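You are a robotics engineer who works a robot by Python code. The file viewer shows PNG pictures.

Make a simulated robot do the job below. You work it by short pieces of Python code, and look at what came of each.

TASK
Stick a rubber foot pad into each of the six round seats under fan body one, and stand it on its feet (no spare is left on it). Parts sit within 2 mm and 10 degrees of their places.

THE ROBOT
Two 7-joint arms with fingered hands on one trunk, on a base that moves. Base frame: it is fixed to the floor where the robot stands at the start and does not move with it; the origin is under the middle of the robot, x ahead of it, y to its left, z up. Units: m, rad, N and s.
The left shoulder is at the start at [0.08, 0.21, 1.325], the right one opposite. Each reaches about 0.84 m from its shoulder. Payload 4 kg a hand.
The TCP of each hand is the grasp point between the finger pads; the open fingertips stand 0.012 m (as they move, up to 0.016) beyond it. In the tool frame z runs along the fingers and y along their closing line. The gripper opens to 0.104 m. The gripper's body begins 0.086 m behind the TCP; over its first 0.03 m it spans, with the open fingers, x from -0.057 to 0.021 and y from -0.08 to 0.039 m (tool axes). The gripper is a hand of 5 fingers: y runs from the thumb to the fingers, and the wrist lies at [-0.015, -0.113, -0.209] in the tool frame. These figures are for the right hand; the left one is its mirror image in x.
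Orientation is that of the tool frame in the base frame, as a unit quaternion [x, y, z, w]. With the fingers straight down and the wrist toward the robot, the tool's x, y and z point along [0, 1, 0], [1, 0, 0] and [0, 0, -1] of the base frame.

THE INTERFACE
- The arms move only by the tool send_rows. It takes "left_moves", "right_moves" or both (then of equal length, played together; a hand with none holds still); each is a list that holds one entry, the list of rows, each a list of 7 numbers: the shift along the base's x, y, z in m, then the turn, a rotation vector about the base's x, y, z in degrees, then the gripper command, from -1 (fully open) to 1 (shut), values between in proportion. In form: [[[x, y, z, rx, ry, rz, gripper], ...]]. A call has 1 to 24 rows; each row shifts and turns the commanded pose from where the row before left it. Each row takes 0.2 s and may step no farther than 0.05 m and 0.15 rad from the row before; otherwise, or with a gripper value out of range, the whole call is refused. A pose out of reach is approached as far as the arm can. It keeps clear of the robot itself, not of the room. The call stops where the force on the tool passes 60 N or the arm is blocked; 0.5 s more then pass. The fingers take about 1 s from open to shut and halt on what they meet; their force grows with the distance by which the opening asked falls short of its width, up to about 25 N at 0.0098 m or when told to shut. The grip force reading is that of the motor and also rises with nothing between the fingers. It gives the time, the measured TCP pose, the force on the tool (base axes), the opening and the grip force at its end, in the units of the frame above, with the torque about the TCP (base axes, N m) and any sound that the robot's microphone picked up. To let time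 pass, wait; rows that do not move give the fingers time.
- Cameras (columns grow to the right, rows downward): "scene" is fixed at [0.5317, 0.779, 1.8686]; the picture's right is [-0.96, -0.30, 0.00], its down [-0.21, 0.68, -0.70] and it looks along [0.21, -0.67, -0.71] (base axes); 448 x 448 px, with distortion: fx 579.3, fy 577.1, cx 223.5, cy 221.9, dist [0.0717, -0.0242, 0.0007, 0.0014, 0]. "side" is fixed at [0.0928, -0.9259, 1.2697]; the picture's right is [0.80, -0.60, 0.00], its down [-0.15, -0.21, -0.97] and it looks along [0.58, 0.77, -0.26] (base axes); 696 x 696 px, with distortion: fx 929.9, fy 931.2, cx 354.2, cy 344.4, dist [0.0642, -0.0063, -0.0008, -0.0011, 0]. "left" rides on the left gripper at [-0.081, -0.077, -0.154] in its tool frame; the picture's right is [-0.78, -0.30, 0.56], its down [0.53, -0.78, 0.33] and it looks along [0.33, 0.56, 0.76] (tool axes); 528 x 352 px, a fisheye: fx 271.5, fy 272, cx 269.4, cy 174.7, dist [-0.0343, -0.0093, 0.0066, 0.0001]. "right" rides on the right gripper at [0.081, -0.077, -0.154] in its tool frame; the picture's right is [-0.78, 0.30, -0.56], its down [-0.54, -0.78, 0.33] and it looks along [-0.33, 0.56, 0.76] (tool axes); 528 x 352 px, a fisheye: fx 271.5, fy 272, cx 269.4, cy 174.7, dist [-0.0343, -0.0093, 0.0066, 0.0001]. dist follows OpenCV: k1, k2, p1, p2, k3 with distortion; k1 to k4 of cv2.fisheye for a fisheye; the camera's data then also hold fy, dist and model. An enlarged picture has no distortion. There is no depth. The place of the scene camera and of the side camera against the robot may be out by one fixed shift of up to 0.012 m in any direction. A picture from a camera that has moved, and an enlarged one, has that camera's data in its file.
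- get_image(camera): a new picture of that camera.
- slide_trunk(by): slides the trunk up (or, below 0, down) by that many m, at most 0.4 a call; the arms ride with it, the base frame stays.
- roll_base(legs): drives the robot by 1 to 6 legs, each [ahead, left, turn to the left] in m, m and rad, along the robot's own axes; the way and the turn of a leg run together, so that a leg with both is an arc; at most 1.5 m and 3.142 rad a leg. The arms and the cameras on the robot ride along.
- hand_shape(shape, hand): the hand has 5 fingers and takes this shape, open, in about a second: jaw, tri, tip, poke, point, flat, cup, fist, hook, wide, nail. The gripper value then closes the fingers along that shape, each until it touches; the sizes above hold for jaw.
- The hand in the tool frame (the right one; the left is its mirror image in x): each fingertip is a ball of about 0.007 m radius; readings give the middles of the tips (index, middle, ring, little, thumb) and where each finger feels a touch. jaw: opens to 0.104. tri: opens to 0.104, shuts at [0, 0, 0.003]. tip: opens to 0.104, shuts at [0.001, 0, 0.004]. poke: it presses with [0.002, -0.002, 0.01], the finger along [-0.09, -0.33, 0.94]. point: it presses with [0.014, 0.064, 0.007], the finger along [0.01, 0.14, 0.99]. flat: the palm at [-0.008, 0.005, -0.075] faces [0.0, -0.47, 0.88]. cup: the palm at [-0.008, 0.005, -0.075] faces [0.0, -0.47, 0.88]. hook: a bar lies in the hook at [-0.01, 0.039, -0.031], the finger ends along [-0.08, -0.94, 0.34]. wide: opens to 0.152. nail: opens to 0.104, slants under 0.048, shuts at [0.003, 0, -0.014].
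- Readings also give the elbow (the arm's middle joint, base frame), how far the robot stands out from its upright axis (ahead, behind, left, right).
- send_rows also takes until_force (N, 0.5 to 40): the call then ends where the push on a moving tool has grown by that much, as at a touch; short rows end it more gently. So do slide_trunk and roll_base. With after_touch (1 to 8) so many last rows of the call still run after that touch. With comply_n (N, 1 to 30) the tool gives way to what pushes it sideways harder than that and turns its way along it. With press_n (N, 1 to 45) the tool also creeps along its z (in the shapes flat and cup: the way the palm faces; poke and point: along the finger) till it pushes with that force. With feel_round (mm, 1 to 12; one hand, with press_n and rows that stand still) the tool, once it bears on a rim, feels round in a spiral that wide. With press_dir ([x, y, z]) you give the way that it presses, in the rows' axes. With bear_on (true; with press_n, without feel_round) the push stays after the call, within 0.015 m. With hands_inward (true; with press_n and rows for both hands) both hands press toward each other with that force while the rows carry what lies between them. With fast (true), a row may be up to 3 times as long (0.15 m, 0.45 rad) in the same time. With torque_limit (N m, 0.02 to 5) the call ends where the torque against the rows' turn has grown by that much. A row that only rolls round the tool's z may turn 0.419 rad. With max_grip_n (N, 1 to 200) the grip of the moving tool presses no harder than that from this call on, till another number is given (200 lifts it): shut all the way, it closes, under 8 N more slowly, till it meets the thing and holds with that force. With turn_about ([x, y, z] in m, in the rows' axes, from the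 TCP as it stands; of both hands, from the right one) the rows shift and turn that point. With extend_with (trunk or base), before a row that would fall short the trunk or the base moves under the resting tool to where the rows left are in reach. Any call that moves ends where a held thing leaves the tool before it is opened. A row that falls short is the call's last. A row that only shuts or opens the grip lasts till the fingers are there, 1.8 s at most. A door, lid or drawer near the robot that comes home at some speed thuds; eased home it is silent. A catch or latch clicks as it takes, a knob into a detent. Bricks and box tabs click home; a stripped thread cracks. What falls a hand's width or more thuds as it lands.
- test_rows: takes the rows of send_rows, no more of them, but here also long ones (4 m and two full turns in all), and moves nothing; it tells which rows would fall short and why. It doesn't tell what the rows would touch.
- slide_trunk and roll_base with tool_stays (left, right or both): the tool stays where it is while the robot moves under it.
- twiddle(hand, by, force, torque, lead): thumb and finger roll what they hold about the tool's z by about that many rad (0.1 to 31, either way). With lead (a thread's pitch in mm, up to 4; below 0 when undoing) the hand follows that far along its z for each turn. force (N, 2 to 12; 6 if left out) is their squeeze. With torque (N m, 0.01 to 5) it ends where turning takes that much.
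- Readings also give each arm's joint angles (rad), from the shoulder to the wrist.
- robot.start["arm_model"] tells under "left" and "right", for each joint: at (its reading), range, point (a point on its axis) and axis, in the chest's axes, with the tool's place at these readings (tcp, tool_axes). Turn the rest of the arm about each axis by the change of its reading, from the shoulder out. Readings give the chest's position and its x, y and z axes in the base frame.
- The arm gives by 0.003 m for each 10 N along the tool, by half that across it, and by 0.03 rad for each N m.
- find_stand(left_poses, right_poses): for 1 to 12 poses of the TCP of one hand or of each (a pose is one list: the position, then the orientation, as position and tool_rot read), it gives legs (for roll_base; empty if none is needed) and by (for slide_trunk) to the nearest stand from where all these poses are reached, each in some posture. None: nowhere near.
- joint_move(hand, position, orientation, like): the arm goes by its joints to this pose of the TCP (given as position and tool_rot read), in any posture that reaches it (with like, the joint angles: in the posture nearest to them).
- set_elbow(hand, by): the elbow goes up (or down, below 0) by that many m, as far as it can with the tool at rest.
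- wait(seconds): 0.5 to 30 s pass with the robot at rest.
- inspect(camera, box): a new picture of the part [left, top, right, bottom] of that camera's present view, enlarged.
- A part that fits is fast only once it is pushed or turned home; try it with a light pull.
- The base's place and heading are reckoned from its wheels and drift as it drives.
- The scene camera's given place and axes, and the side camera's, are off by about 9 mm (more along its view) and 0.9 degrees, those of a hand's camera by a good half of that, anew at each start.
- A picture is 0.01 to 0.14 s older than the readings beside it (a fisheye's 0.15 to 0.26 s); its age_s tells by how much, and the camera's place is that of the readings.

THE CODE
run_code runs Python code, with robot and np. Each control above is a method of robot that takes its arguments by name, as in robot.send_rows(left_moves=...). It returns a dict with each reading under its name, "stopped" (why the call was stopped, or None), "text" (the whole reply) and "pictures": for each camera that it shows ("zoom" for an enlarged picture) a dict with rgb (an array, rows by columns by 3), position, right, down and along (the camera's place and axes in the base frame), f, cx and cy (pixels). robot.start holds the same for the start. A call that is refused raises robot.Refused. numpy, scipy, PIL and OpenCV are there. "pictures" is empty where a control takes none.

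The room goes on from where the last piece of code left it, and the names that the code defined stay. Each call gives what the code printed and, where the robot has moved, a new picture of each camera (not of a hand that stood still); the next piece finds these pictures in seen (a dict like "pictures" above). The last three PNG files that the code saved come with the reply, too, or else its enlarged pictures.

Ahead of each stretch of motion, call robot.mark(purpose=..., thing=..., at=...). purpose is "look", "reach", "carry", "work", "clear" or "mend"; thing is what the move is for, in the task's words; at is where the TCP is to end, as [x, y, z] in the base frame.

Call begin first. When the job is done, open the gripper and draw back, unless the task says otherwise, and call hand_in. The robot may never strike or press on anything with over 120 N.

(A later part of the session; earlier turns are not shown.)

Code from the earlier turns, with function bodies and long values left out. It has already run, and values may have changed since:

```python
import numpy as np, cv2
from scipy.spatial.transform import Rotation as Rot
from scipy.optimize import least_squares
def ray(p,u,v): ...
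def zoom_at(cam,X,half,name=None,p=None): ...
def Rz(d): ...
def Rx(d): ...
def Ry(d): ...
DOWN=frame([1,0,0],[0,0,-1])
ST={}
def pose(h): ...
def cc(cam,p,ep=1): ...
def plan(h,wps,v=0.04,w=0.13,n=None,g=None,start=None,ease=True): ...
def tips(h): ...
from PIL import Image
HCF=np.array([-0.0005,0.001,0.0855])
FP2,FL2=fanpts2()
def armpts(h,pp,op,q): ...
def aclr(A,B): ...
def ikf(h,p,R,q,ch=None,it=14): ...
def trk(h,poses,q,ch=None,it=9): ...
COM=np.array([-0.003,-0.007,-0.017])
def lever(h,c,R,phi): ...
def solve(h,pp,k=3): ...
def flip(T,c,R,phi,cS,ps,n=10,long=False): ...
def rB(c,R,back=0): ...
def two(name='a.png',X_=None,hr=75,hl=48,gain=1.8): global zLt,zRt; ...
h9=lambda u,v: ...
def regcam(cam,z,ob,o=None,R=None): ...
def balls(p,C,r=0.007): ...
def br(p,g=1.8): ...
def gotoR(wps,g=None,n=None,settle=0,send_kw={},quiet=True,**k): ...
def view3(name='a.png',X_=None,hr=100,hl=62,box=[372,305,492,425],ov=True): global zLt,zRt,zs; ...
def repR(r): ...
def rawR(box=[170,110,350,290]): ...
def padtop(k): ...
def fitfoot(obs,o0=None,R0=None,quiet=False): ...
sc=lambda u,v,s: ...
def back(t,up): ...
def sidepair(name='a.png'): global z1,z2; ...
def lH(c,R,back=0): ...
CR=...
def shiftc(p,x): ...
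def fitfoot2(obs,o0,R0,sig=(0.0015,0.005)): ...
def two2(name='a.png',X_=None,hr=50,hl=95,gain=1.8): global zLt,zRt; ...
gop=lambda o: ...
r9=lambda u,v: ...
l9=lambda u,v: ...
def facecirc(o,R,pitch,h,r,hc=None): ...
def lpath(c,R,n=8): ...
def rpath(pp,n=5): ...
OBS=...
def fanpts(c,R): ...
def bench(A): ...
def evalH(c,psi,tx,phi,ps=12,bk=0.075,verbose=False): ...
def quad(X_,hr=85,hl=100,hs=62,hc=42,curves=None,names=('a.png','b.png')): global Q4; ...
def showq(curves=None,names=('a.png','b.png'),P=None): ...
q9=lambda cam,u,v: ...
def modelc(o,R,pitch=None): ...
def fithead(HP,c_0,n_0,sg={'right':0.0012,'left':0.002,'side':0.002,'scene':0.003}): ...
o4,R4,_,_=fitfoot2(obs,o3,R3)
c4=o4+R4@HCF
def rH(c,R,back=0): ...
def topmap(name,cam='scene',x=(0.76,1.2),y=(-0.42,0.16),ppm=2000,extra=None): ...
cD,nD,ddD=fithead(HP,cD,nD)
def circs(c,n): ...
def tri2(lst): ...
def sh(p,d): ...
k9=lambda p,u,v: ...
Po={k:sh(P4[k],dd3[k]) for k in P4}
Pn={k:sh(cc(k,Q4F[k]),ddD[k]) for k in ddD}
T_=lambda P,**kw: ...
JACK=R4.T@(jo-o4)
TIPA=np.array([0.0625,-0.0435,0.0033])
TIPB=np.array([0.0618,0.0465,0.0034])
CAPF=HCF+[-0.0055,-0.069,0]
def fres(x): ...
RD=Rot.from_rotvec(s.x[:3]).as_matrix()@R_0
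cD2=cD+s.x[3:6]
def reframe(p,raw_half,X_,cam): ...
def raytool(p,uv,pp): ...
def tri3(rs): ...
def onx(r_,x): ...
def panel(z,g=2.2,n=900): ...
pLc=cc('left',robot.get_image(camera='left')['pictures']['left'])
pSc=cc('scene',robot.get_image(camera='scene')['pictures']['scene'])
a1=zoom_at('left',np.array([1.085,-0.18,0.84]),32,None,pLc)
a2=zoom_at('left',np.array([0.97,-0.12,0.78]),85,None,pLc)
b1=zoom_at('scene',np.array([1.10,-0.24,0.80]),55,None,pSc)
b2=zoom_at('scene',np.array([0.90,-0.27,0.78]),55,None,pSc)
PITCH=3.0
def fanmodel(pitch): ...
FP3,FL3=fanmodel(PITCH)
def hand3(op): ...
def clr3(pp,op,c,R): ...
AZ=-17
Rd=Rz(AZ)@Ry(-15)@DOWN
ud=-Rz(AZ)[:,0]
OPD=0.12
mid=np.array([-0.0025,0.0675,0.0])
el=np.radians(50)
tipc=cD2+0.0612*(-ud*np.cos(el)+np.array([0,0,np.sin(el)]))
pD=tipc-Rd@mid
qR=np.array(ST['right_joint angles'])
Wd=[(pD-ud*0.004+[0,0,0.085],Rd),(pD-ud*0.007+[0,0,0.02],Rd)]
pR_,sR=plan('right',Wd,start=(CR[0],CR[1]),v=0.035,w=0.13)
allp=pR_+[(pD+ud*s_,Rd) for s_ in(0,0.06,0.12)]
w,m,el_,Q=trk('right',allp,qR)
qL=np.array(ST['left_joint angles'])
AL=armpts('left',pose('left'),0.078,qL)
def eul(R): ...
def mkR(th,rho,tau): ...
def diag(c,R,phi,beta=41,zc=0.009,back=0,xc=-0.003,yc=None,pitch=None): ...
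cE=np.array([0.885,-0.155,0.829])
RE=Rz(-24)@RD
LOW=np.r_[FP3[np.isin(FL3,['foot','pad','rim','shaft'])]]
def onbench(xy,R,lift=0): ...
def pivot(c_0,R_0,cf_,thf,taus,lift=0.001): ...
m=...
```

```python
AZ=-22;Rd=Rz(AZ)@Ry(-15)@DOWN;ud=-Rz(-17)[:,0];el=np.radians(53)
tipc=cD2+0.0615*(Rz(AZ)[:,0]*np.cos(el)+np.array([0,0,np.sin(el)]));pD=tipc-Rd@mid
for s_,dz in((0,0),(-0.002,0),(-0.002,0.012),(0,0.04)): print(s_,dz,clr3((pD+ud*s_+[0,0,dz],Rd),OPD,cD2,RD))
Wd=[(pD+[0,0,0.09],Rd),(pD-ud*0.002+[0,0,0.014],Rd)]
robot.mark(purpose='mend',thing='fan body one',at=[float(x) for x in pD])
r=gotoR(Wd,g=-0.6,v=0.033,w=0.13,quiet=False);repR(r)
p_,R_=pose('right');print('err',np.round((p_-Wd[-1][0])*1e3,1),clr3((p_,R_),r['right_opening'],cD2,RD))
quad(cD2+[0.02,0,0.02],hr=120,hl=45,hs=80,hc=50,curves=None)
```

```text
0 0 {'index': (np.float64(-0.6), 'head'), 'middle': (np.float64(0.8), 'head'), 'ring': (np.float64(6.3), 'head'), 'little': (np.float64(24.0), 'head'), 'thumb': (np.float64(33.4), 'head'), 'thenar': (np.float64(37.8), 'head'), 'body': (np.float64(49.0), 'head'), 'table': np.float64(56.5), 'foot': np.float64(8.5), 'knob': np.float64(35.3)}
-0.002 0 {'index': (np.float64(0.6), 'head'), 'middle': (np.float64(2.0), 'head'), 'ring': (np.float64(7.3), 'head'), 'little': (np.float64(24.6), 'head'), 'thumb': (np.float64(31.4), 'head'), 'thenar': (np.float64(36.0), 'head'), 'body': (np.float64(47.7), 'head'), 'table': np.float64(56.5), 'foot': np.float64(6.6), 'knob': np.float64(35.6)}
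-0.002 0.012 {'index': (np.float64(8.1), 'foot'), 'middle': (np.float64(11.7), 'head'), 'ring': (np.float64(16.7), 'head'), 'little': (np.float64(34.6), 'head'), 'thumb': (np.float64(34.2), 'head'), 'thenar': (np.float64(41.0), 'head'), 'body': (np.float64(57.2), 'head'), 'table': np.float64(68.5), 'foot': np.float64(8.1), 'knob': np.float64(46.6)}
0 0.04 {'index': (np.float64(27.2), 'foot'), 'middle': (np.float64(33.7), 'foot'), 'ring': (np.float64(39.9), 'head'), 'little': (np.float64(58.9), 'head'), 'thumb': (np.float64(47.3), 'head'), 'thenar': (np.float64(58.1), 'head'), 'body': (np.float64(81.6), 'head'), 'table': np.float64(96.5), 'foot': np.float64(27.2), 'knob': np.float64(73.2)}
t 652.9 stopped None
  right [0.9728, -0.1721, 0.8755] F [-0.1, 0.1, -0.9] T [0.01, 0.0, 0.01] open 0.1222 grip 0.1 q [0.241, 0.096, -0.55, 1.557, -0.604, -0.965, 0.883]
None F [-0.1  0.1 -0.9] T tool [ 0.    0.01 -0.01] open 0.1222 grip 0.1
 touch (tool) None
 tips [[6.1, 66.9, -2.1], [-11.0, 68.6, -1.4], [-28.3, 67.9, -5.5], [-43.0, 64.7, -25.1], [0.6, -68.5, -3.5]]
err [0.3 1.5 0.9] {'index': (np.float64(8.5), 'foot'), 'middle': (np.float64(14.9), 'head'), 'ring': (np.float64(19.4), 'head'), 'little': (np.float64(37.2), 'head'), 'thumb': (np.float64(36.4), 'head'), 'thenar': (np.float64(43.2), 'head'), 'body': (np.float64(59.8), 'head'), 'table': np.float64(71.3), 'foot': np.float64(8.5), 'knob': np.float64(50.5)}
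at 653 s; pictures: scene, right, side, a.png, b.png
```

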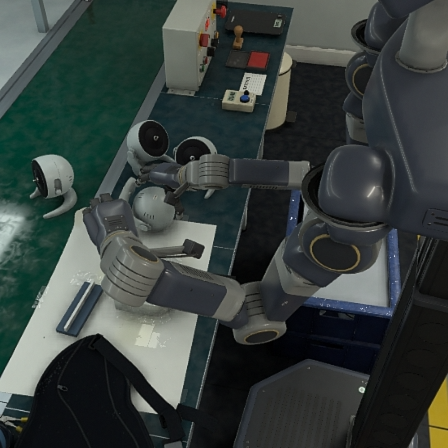

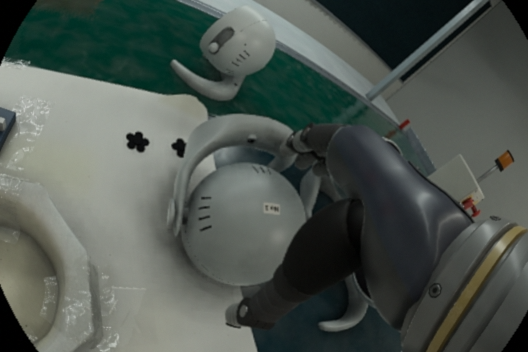

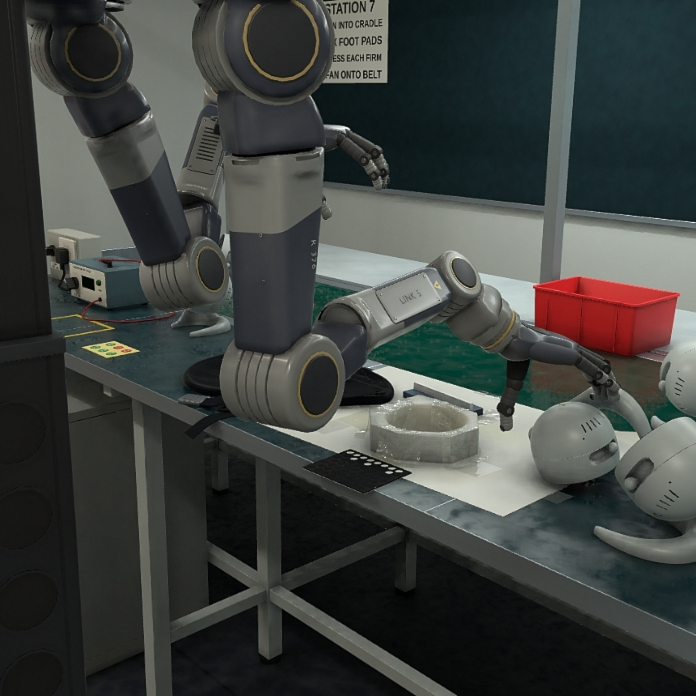

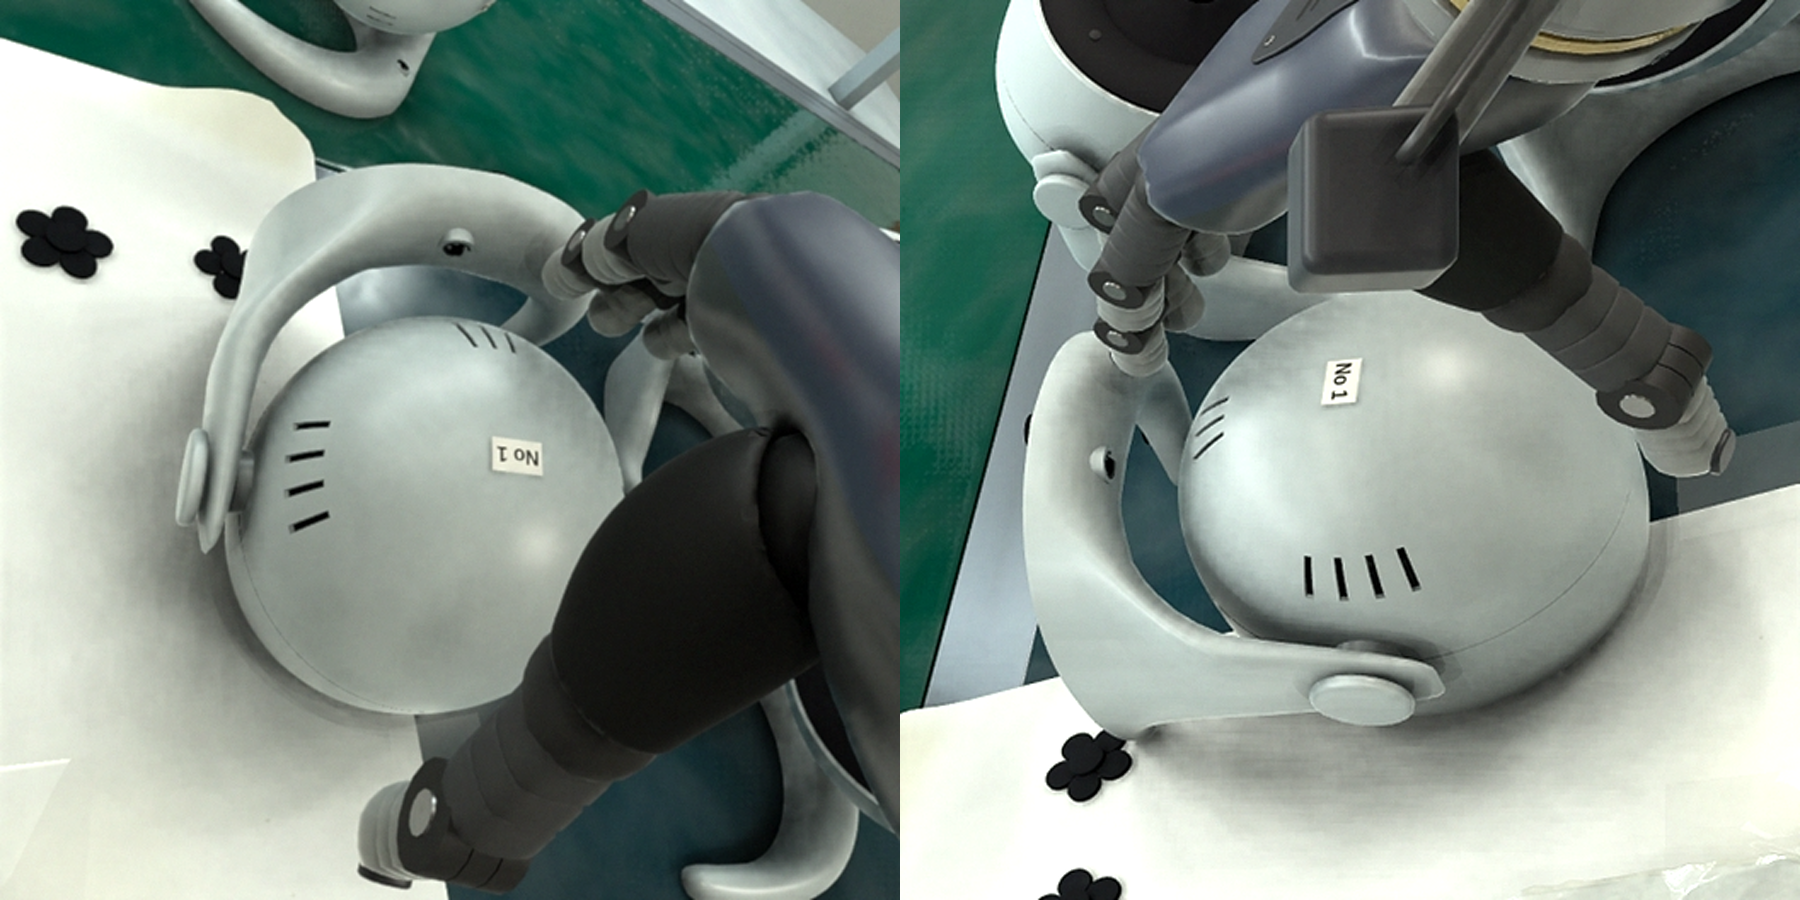

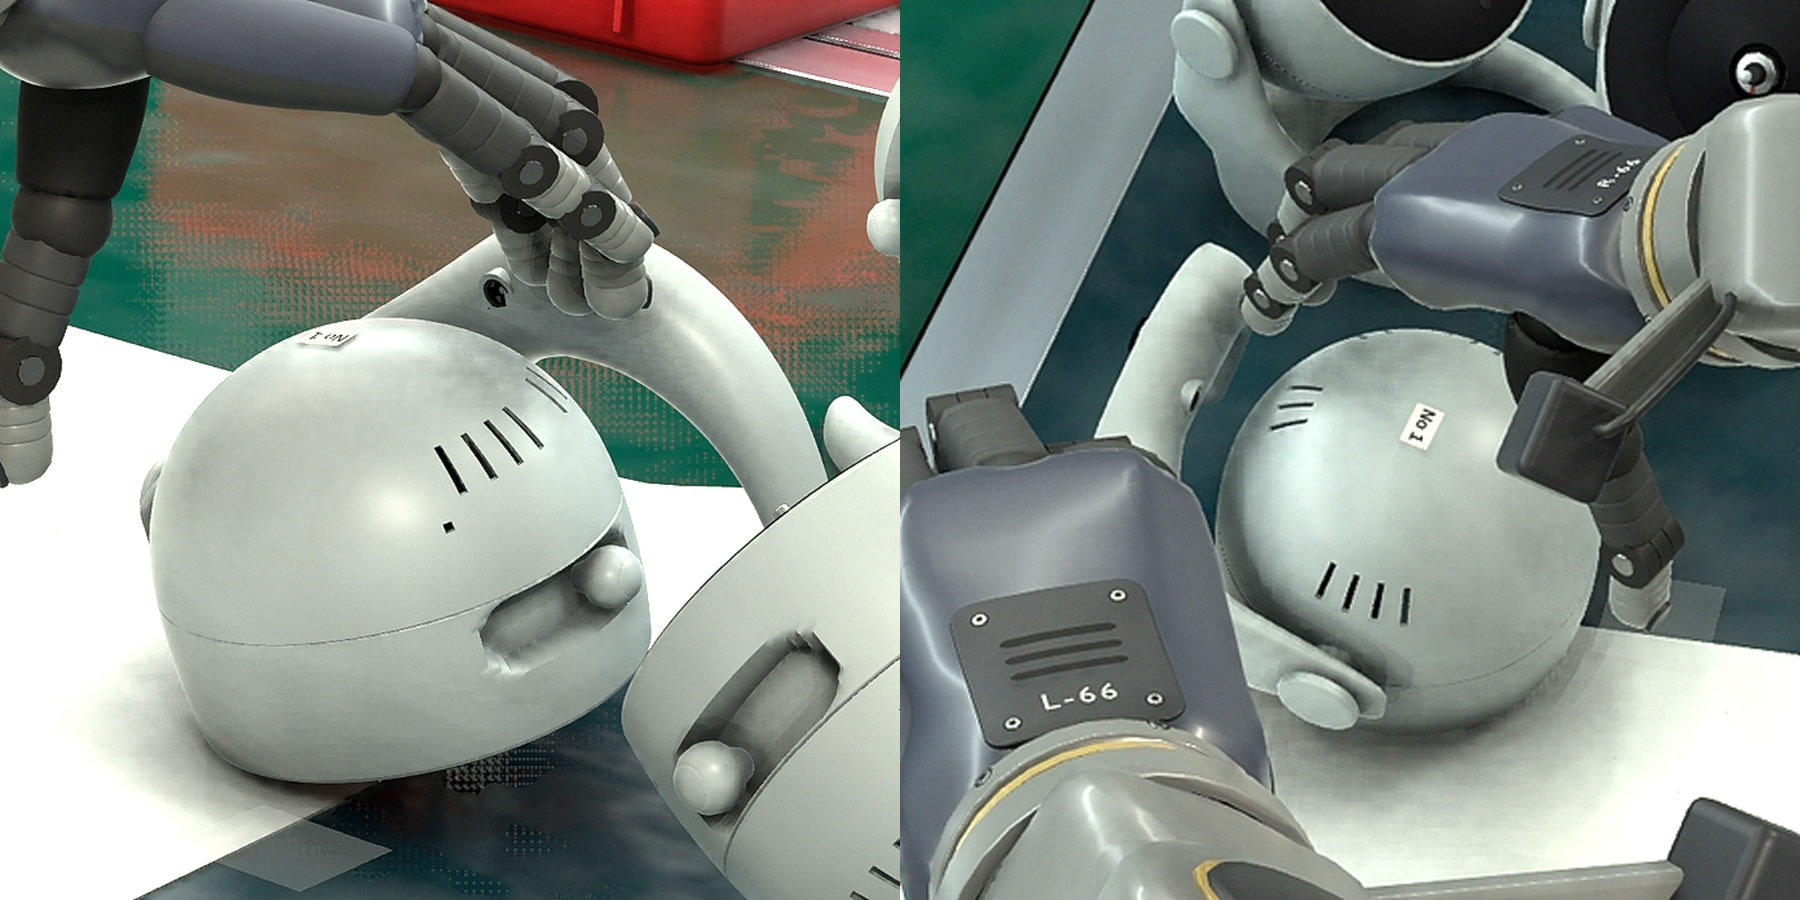

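```python
p0=pD-ud*0.002+[0,0,-0.003]
robot.mark(purpose='mend',thing='fan body one',at=[float(x) for x in p0+ud*0.12])
W=[(p0+[0,0,0.003],Rd),(p0+ud*0.005,Rd),(p0+ud*0.04,Rd)]
r=gotoR(W,g=-0.6,v=0.007,send_kw=dict(until_force=9),quiet=False);repR(r)
p_,R_=pose('right');print('moved',np.round((p_-p0)*1e3,1))
quad(cD2+ud*0.036+[0.02,0,0.01],hr=120,hl=50,hs=80,hc=50,curves=None)
```

```text
t 655.5 stopped None
  right [0.9369, -0.1663, 0.8609] F [2.0, -2.7, 4.9] T [-0.1, -0.25, -0.11] open 0.1225 grip 0.0 q [0.234, -0.038, -0.546, 1.614, -0.716, -0.918, 0.941]
  right_touch [[0.0053, 0.0637, 0.001], [-0.0114, 0.0664, 0.0035], None, None, None]
None F [ 2.  -2.7  4.9] T tool [-0.27 -0.03  0.1 ] open 0.1225 grip 0.0
 touch (tool) [[0.0053, 0.0637, 0.001], [-0.0114, 0.0664, 0.0035], None, None, None]
 tips [[6.2, 68.2, -3.4], [-11.6, 68.8, -1.3], [-28.3, 67.9, -5.5], [-43.0, 64.7, -25.1], [0.6, -68.5, -3.5]]
moved [-35.6   7.3   3.3]
at 656 s; pictures: scene, right, side, a.png, b.png
```

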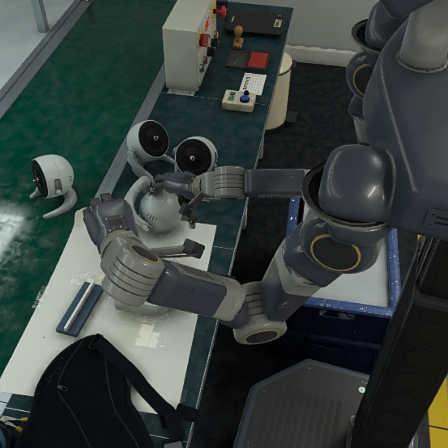

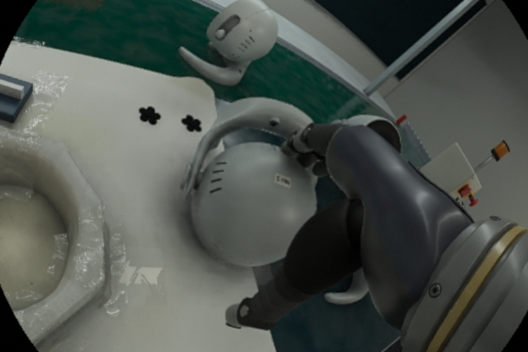

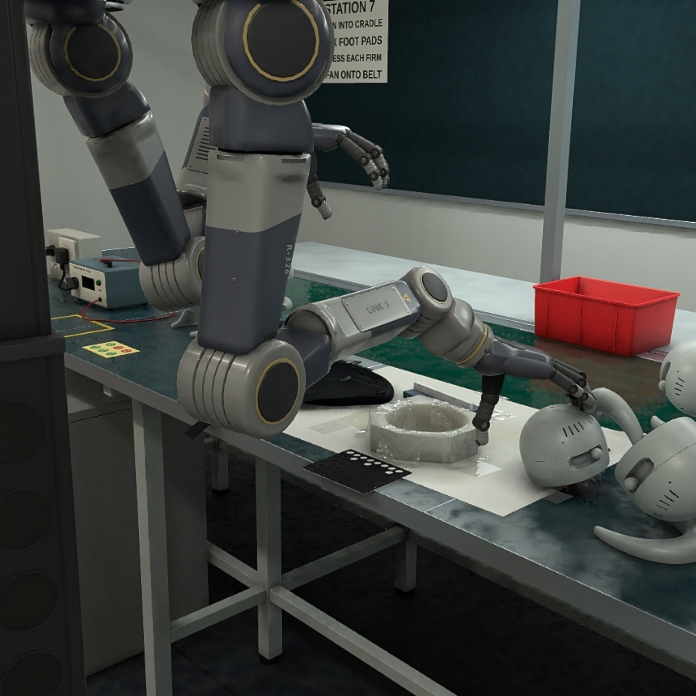

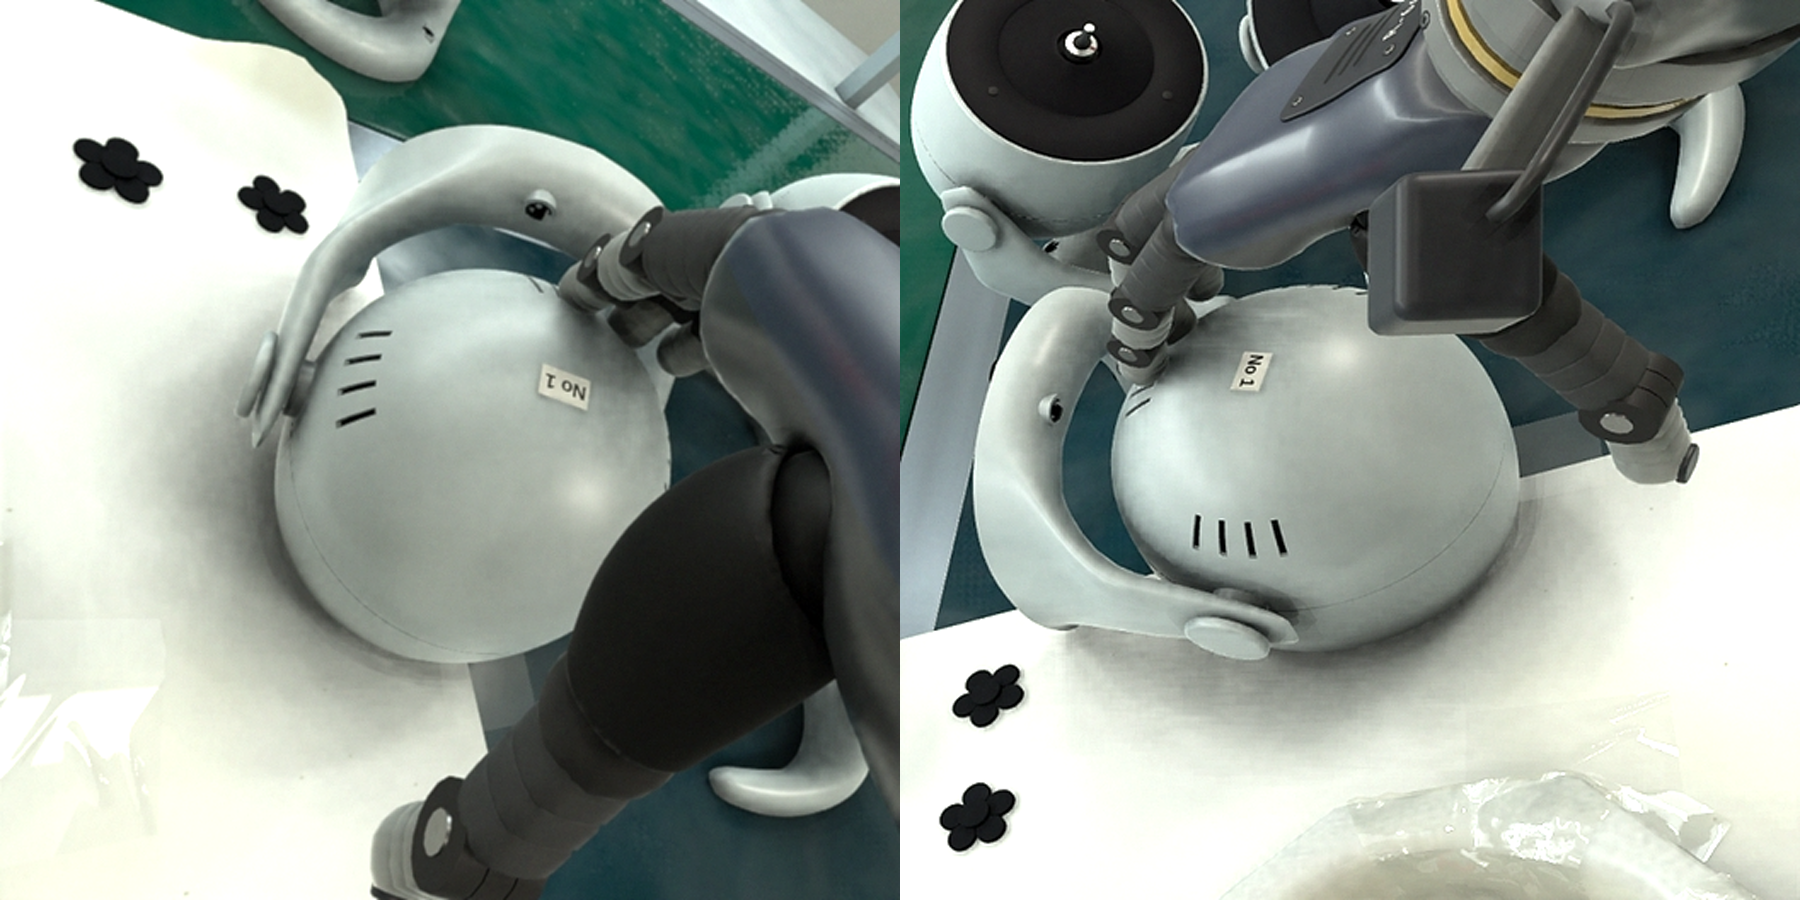

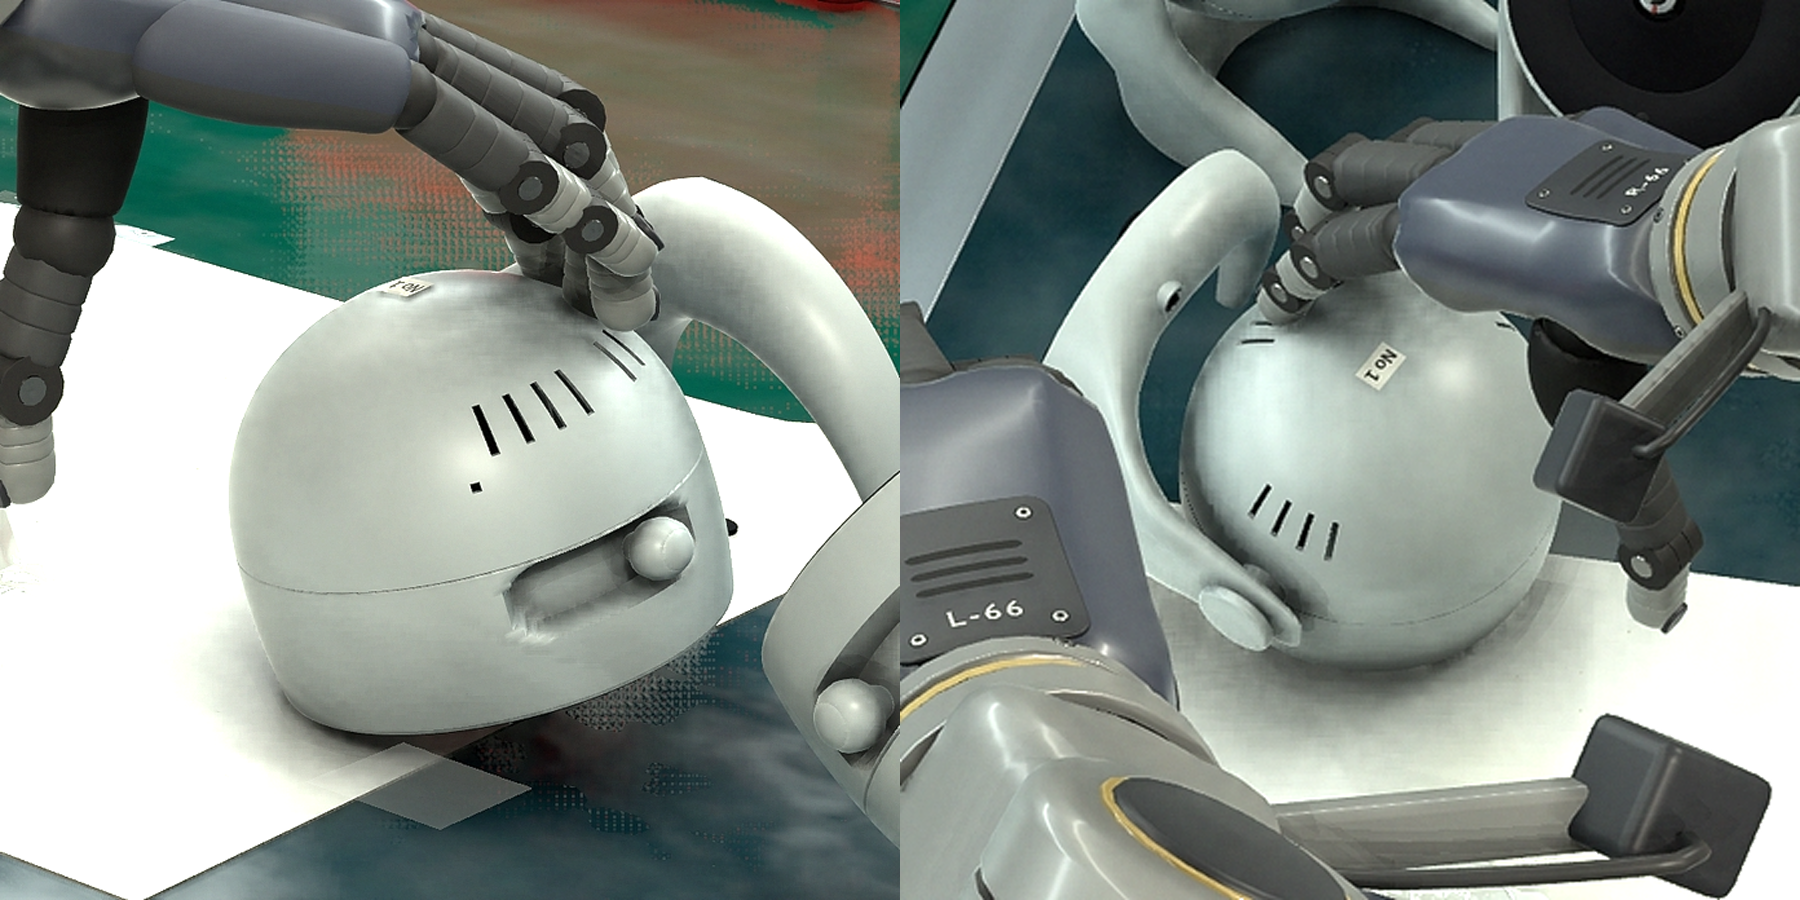

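```python
lb,e=T_(Pn,left=(302,432),scene=(421,403),side=(381,267));LAB=RD.T@(lb-cD2)+HCF;print('label',LAB-HCF,e)
kn,e=T_(Po,side=(575,501),right=(503,252),left=(638,321));Rk=R4.T@(kn-c4);KNOB=Ry(-PITCH)@Ry(8.6)@Rk+HCF;print('knob',Rk,e)
dt,e=T_(Po,side=(407,666),right=(575,394),left=(720,503));DOT=Ry(-PITCH)@Ry(8.6)@(R4.T@(dt-c4))+HCF;print('dot',DOT-HCF,e)
FE=dict(jack=JACK,label=LAB,knob=KNOB,dot=DOT,cap=CAPF,tipA=TIPA,tipB=TIPB)
CSH={'side':ddD['side'],'scene':ddD['scene'],'left':ddD['left'],'right':np.zeros(3)}
def fitfan(ob,c_0,R_0,ball={},sg={'right':0.002,'left':0.0015,'side':0.0015,'scene':0.002},ground=None):
    cams=sorted(set(ob)|set(ball));P0={k:sh(cc(k,Q4[k]),CSH[k]) for k in cams}
    def f(x):
        c=c_0+x[:3];R=Rot.from_rotvec(x[3:6]).as_matrix()@R_0;r=[];pr=[]
        for i,k in enumerate(cams):
            d=x[6+3*i:9+3*i];pr+=list(d/sg[k])
            for nm_,uv in ob.get(k,{}).items():
                o,d_=ray(P0[k],*k9(P0[k],*uv));X_=c+d+R@((FE[nm_] if isinstance(nm_,str) else padtop(nm_))-HCF);r+=list(np.cross(X_-o,d_)/(0.002 if nm_ in('cap','tipA','tipB') else 0.0008))
            for uv in ball.get(k,[]): o,d_=ray(P0[k],*k9(P0[k],*uv));r.append((np.linalg.norm(np.cross(c+d-o,d_))-0.0547)/0.0007)
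        return np.r_[r,pr]
    s=least_squares(f,np.zeros(6+3*len(cams)),x_scale=[.001]*3+[.01]*3+[.001]*(3*len(cams)),loss='soft_l1');c=c_0+s.x[:3];R=Rot.from_rotvec(s.x[3:6]).as_matrix()@R_0
    print('rms',np.sqrt((s.fun**2).mean()).round(2),'max',np.abs(s.fun).max().round(1),{k:np.round(s.x[6+3*i:9+3*i]*1e3,1).tolist() for i,k in enumerate(cams)})
    print('c',np.round(c,4),'heading/roll/tilt',np.round(eul(R),1),'tips',np.round(c+R@(TIPA-HCF),4),np.round(c+R@(TIPB-HCF),4))
    return c,R,{k:s.x[6+3*i:9+3*i] for i,k in enumerate(cams)}
c5,R5,d5=fitfan({'right':dict(jack=(538,210),label=(565,387)),'left':dict(jack=(153,409),label=(352,371),cap=(326,638)),'side':dict(label=(402,288),knob=(660,548),dot=(475,487)),'scene':dict(jack=(270,297),label=(479,366),cap=(334,617))},cD2+ud*0.03,Rz(-18)@RD,
 ball={'right':[(276,480),(310,370),(390,290),(480,270)],'left':[(212,450),(240,365),(440,288),(560,350),(612,440)],'side':[(232,470),(270,370),(350,300),(450,270)]})
# neighbours' horn tips from the scene and left pictures
for k,uv in(('scene',(1337-900,280)),('scene',(1465-900,345)),('scene',(1688-900,400))):
    o,d=ray(Pn[k],*k9(Pn[k],*uv));print('neighbour tip',np.round(o+d*(0.786-o[2])/d[2],3))
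for k,uv in(('scene',(1205-900,255)),('scene',(1165-900,210))):
    o,d=ray(Pn[k],*k9(Pn[k],*uv));print('neighbour horn',np.round(o+d*(0.783-o[2])/d[2],3))
p_,R_=pose('right');print('ball in tool',np.round(R_.T@(c5-p_)*1e3,1),'finger dir',np.round((tips('right')[:2].mean(0)-c5)*1e3,1))
```

```text
label [-0.0541  0.0001 -0.0024] [0.7, 1.3, 0.6]
knob [ 0.0082  0.0544 -0.0133] [0.5, 0.3, 0.3]
dot [-0.0234  0.0461  0.0195] [0.4, 0.3, 0.3]
rms 0.95 max 2.7 {'left': [1.2, -0.5, 0.8], 'right': [-0.3, 0.6, -0.2], 'scene': [-1.2, -0.5, -0.2], 'side': [-0.2, 0.4, -0.5]}
c [ 0.9775 -0.1836  0.8285] heading/roll/tilt [165.7  11.  107.2] tips [ 1.0808 -0.1719  0.7849] [ 1.0587 -0.2573  0.8026]
neighbour tip [ 1.045 -0.33   0.786]
neighbour tip [ 0.985 -0.31   0.786]
neighbour tip [ 0.895 -0.307  0.786]
neighbour horn [ 1.101 -0.332  0.783]
neighbour horn [ 1.126 -0.352  0.783]
ball in tool [-0.8 33.6 43.2] finger dir [ 18.6 -10.2  53.4]
at 656 s; pictures: none, as the robot has not moved
```

```python
a_=Rz(-27)[:,0]
p1=CR[0]+a_*0.014+[0,0,-0.006]
print(clr3((p1+[0,0,0.002],Rd),0.122,c5,R5))
ud=-Rz(-20)[:,0]
W=[(CR[0]+a_*0.011+[0,0,-0.002],Rd),(p1,Rd),(p1+ud*0.05,Rd)]
r=gotoR(W,g=-0.6,v=0.007,send_kw=dict(until_force=9),quiet=False);repR(r)
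p_,R_=pose('right');print('moved',np.round((p_-p1)*1e3,1))
quad(c5+ud*0.045+[0.02,-0.01,0.01],hr=120,hl=50,hs=80,hc=50,curves=None)
```

```text
{'index': (np.float64(-8.5), 'head'), 'middle': (np.float64(-7.1), 'head'), 'ring': (np.float64(-1.1), 'head'), 'little': (np.float64(17.4), 'head'), 'thumb': (np.float64(39.6), 'head'), 'thenar': (np.float64(41.6), 'head'), 'body': (np.float64(48.4), 'head'), 'table': np.float64(49.5), 'foot': np.float64(13.2), 'knob': np.float64(34.8)}
t 658.8 stopped None
  right [0.9028, -0.1543, 0.8592] F [3.2, -3.6, 9.0] T [-0.18, -0.48, -0.08] open 0.1226 grip 0.1 q [0.216, -0.159, -0.548, 1.684, -0.819, -0.894, 0.991]
  right_touch [[0.0066, 0.064, 0.0015], [-0.01, 0.0658, 0.0024], None, None, None]
None F [ 3.2 -3.6  9. ] T tool [-0.51 -0.01  0.08] open 0.1226 grip 0.1
 touch (tool) [[0.0066, 0.064, 0.0015], [-0.01, 0.0658, 0.0024], None, None, None]
 tips [[6.2, 68.2, -3.4], [-10.9, 67.9, -1.5], [-28.3, 67.9, -5.5], [-43.0, 64.7, -25.1], [0.6, -68.5, -3.5]]
moved [-44.   14.    7.6]
at 659 s; pictures: scene, right, side, a.png, b.png
```

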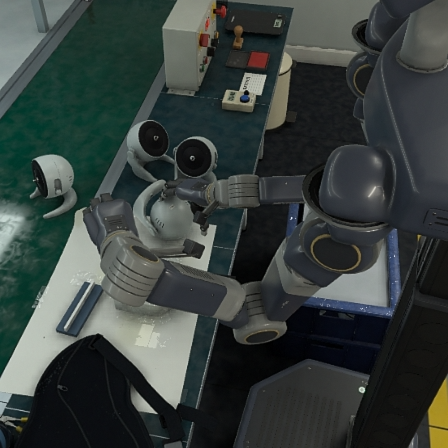

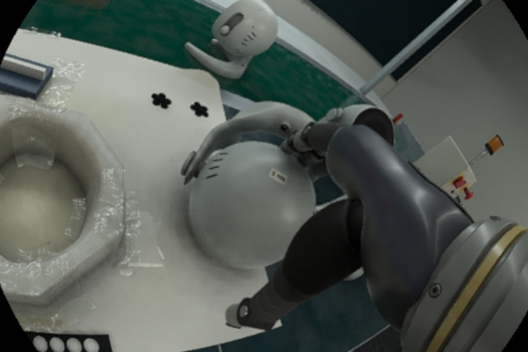

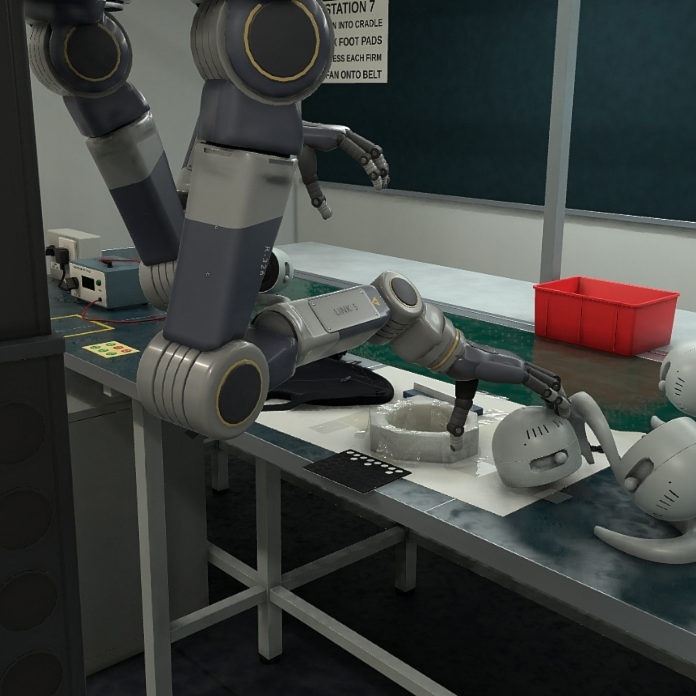

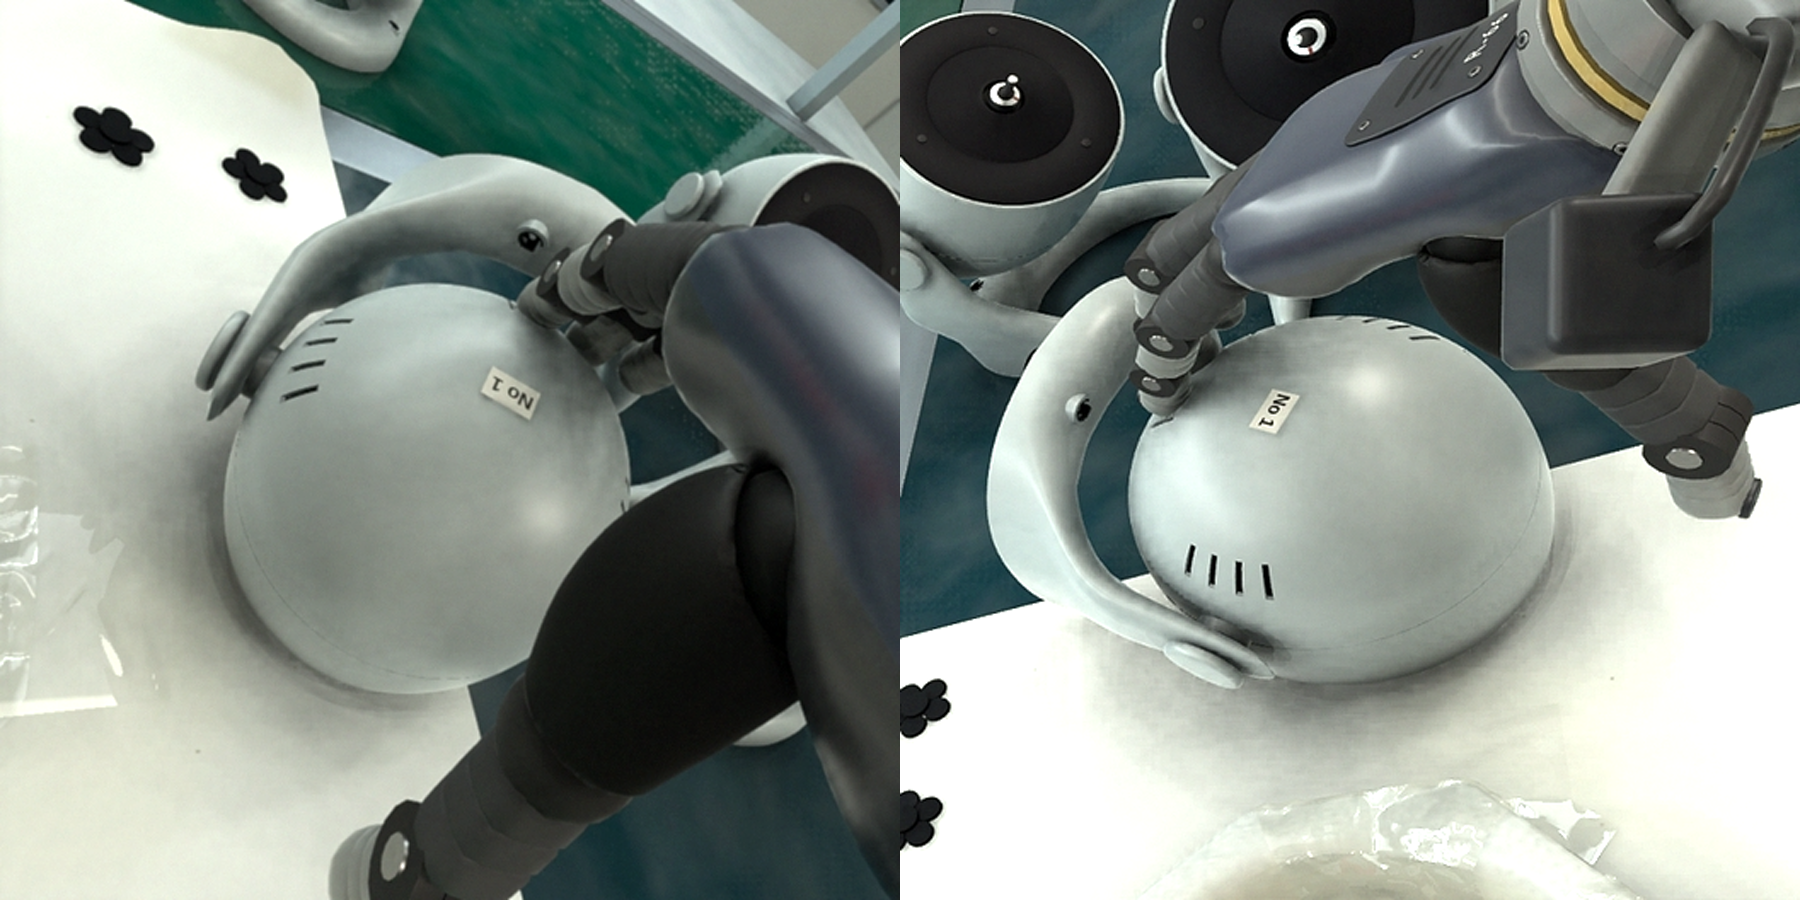

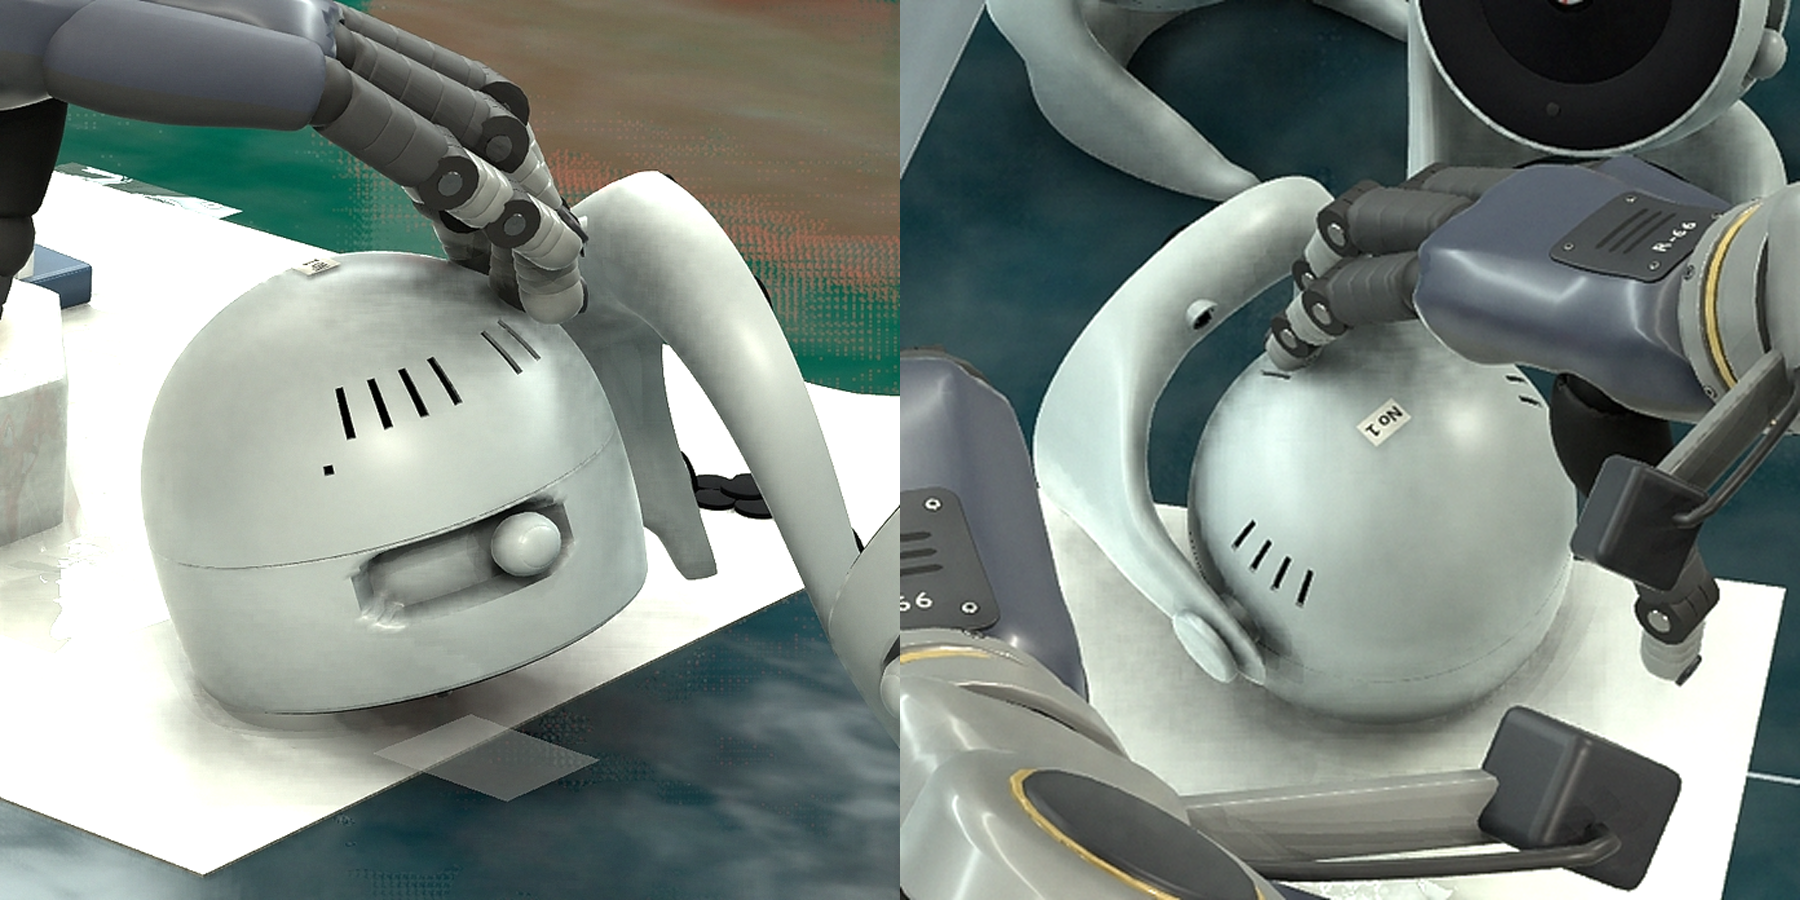

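```python
c6,R6,d6=fitfan({'right':dict(jack=(530,240),label=(510,393)),'left':dict(jack=(183,409),label=(375,411),cap=(301,668)),'side':dict(label=(317,265),knob=(527,544),dot=(329,470),tipA=(700,570)),'scene':dict(jack=(303,317),label=(483,422),cap=(304,650))},c5+ud*0.035,Rz(-14)@R5,
 ball={'right':[(226,490),(270,375),(360,297),(440,284),(627,460)],'left':[(228,490),(250,410),(450,316),(560,350),(645,470)],'side':[(141,470),(180,370),(260,288),(380,252)],'scene':[(289,500),(320,400)]})
p_,R_=pose('right');print('ball in tool',np.round(R_.T@(c6-p_)*1e3,1),'finger dir',np.round((tips('right')[:2]-c6)*1e3,1),np.linalg.norm(tips('right')[:2]-c6,axis=1))
print('cmd',CR[0],p_,np.degrees(Rot.from_matrix(R_@CR[1].T).as_rotvec()))
T_r=tips('right');showq(lambda p:balls(p,T_r)+balls(p,[c6],0.0547),P={k:sh(cc(k,Q4[k]),CSH[k]) for k in Q4})
```

```text
rms 0.89 max 2.6 {'left': [0.8, -0.4, 0.2], 'right': [0.2, -0.3, 1.1], 'scene': [-1.4, 0.0, -0.8], 'side': [-0.2, 0.5, -0.3]}
c [ 0.9419 -0.1703  0.8292] heading/roll/tilt [152.1  10.7 108.6] tips [ 1.046 -0.183  0.788] [ 1.0045 -0.2609  0.8053]
ball in tool [-0.3 31.8 40.9] finger dir [[ 22.8  -2.6  53. ]
 [ 16.6 -18.5  50.9]] [0.0577 0.0567]
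cmd [ 0.8998 -0.1512  0.8516] [ 0.9028 -0.1543  0.8592] [-0.3083 -1.7604 -0.1206]
at 659 s; pictures: a.png, b.png
```

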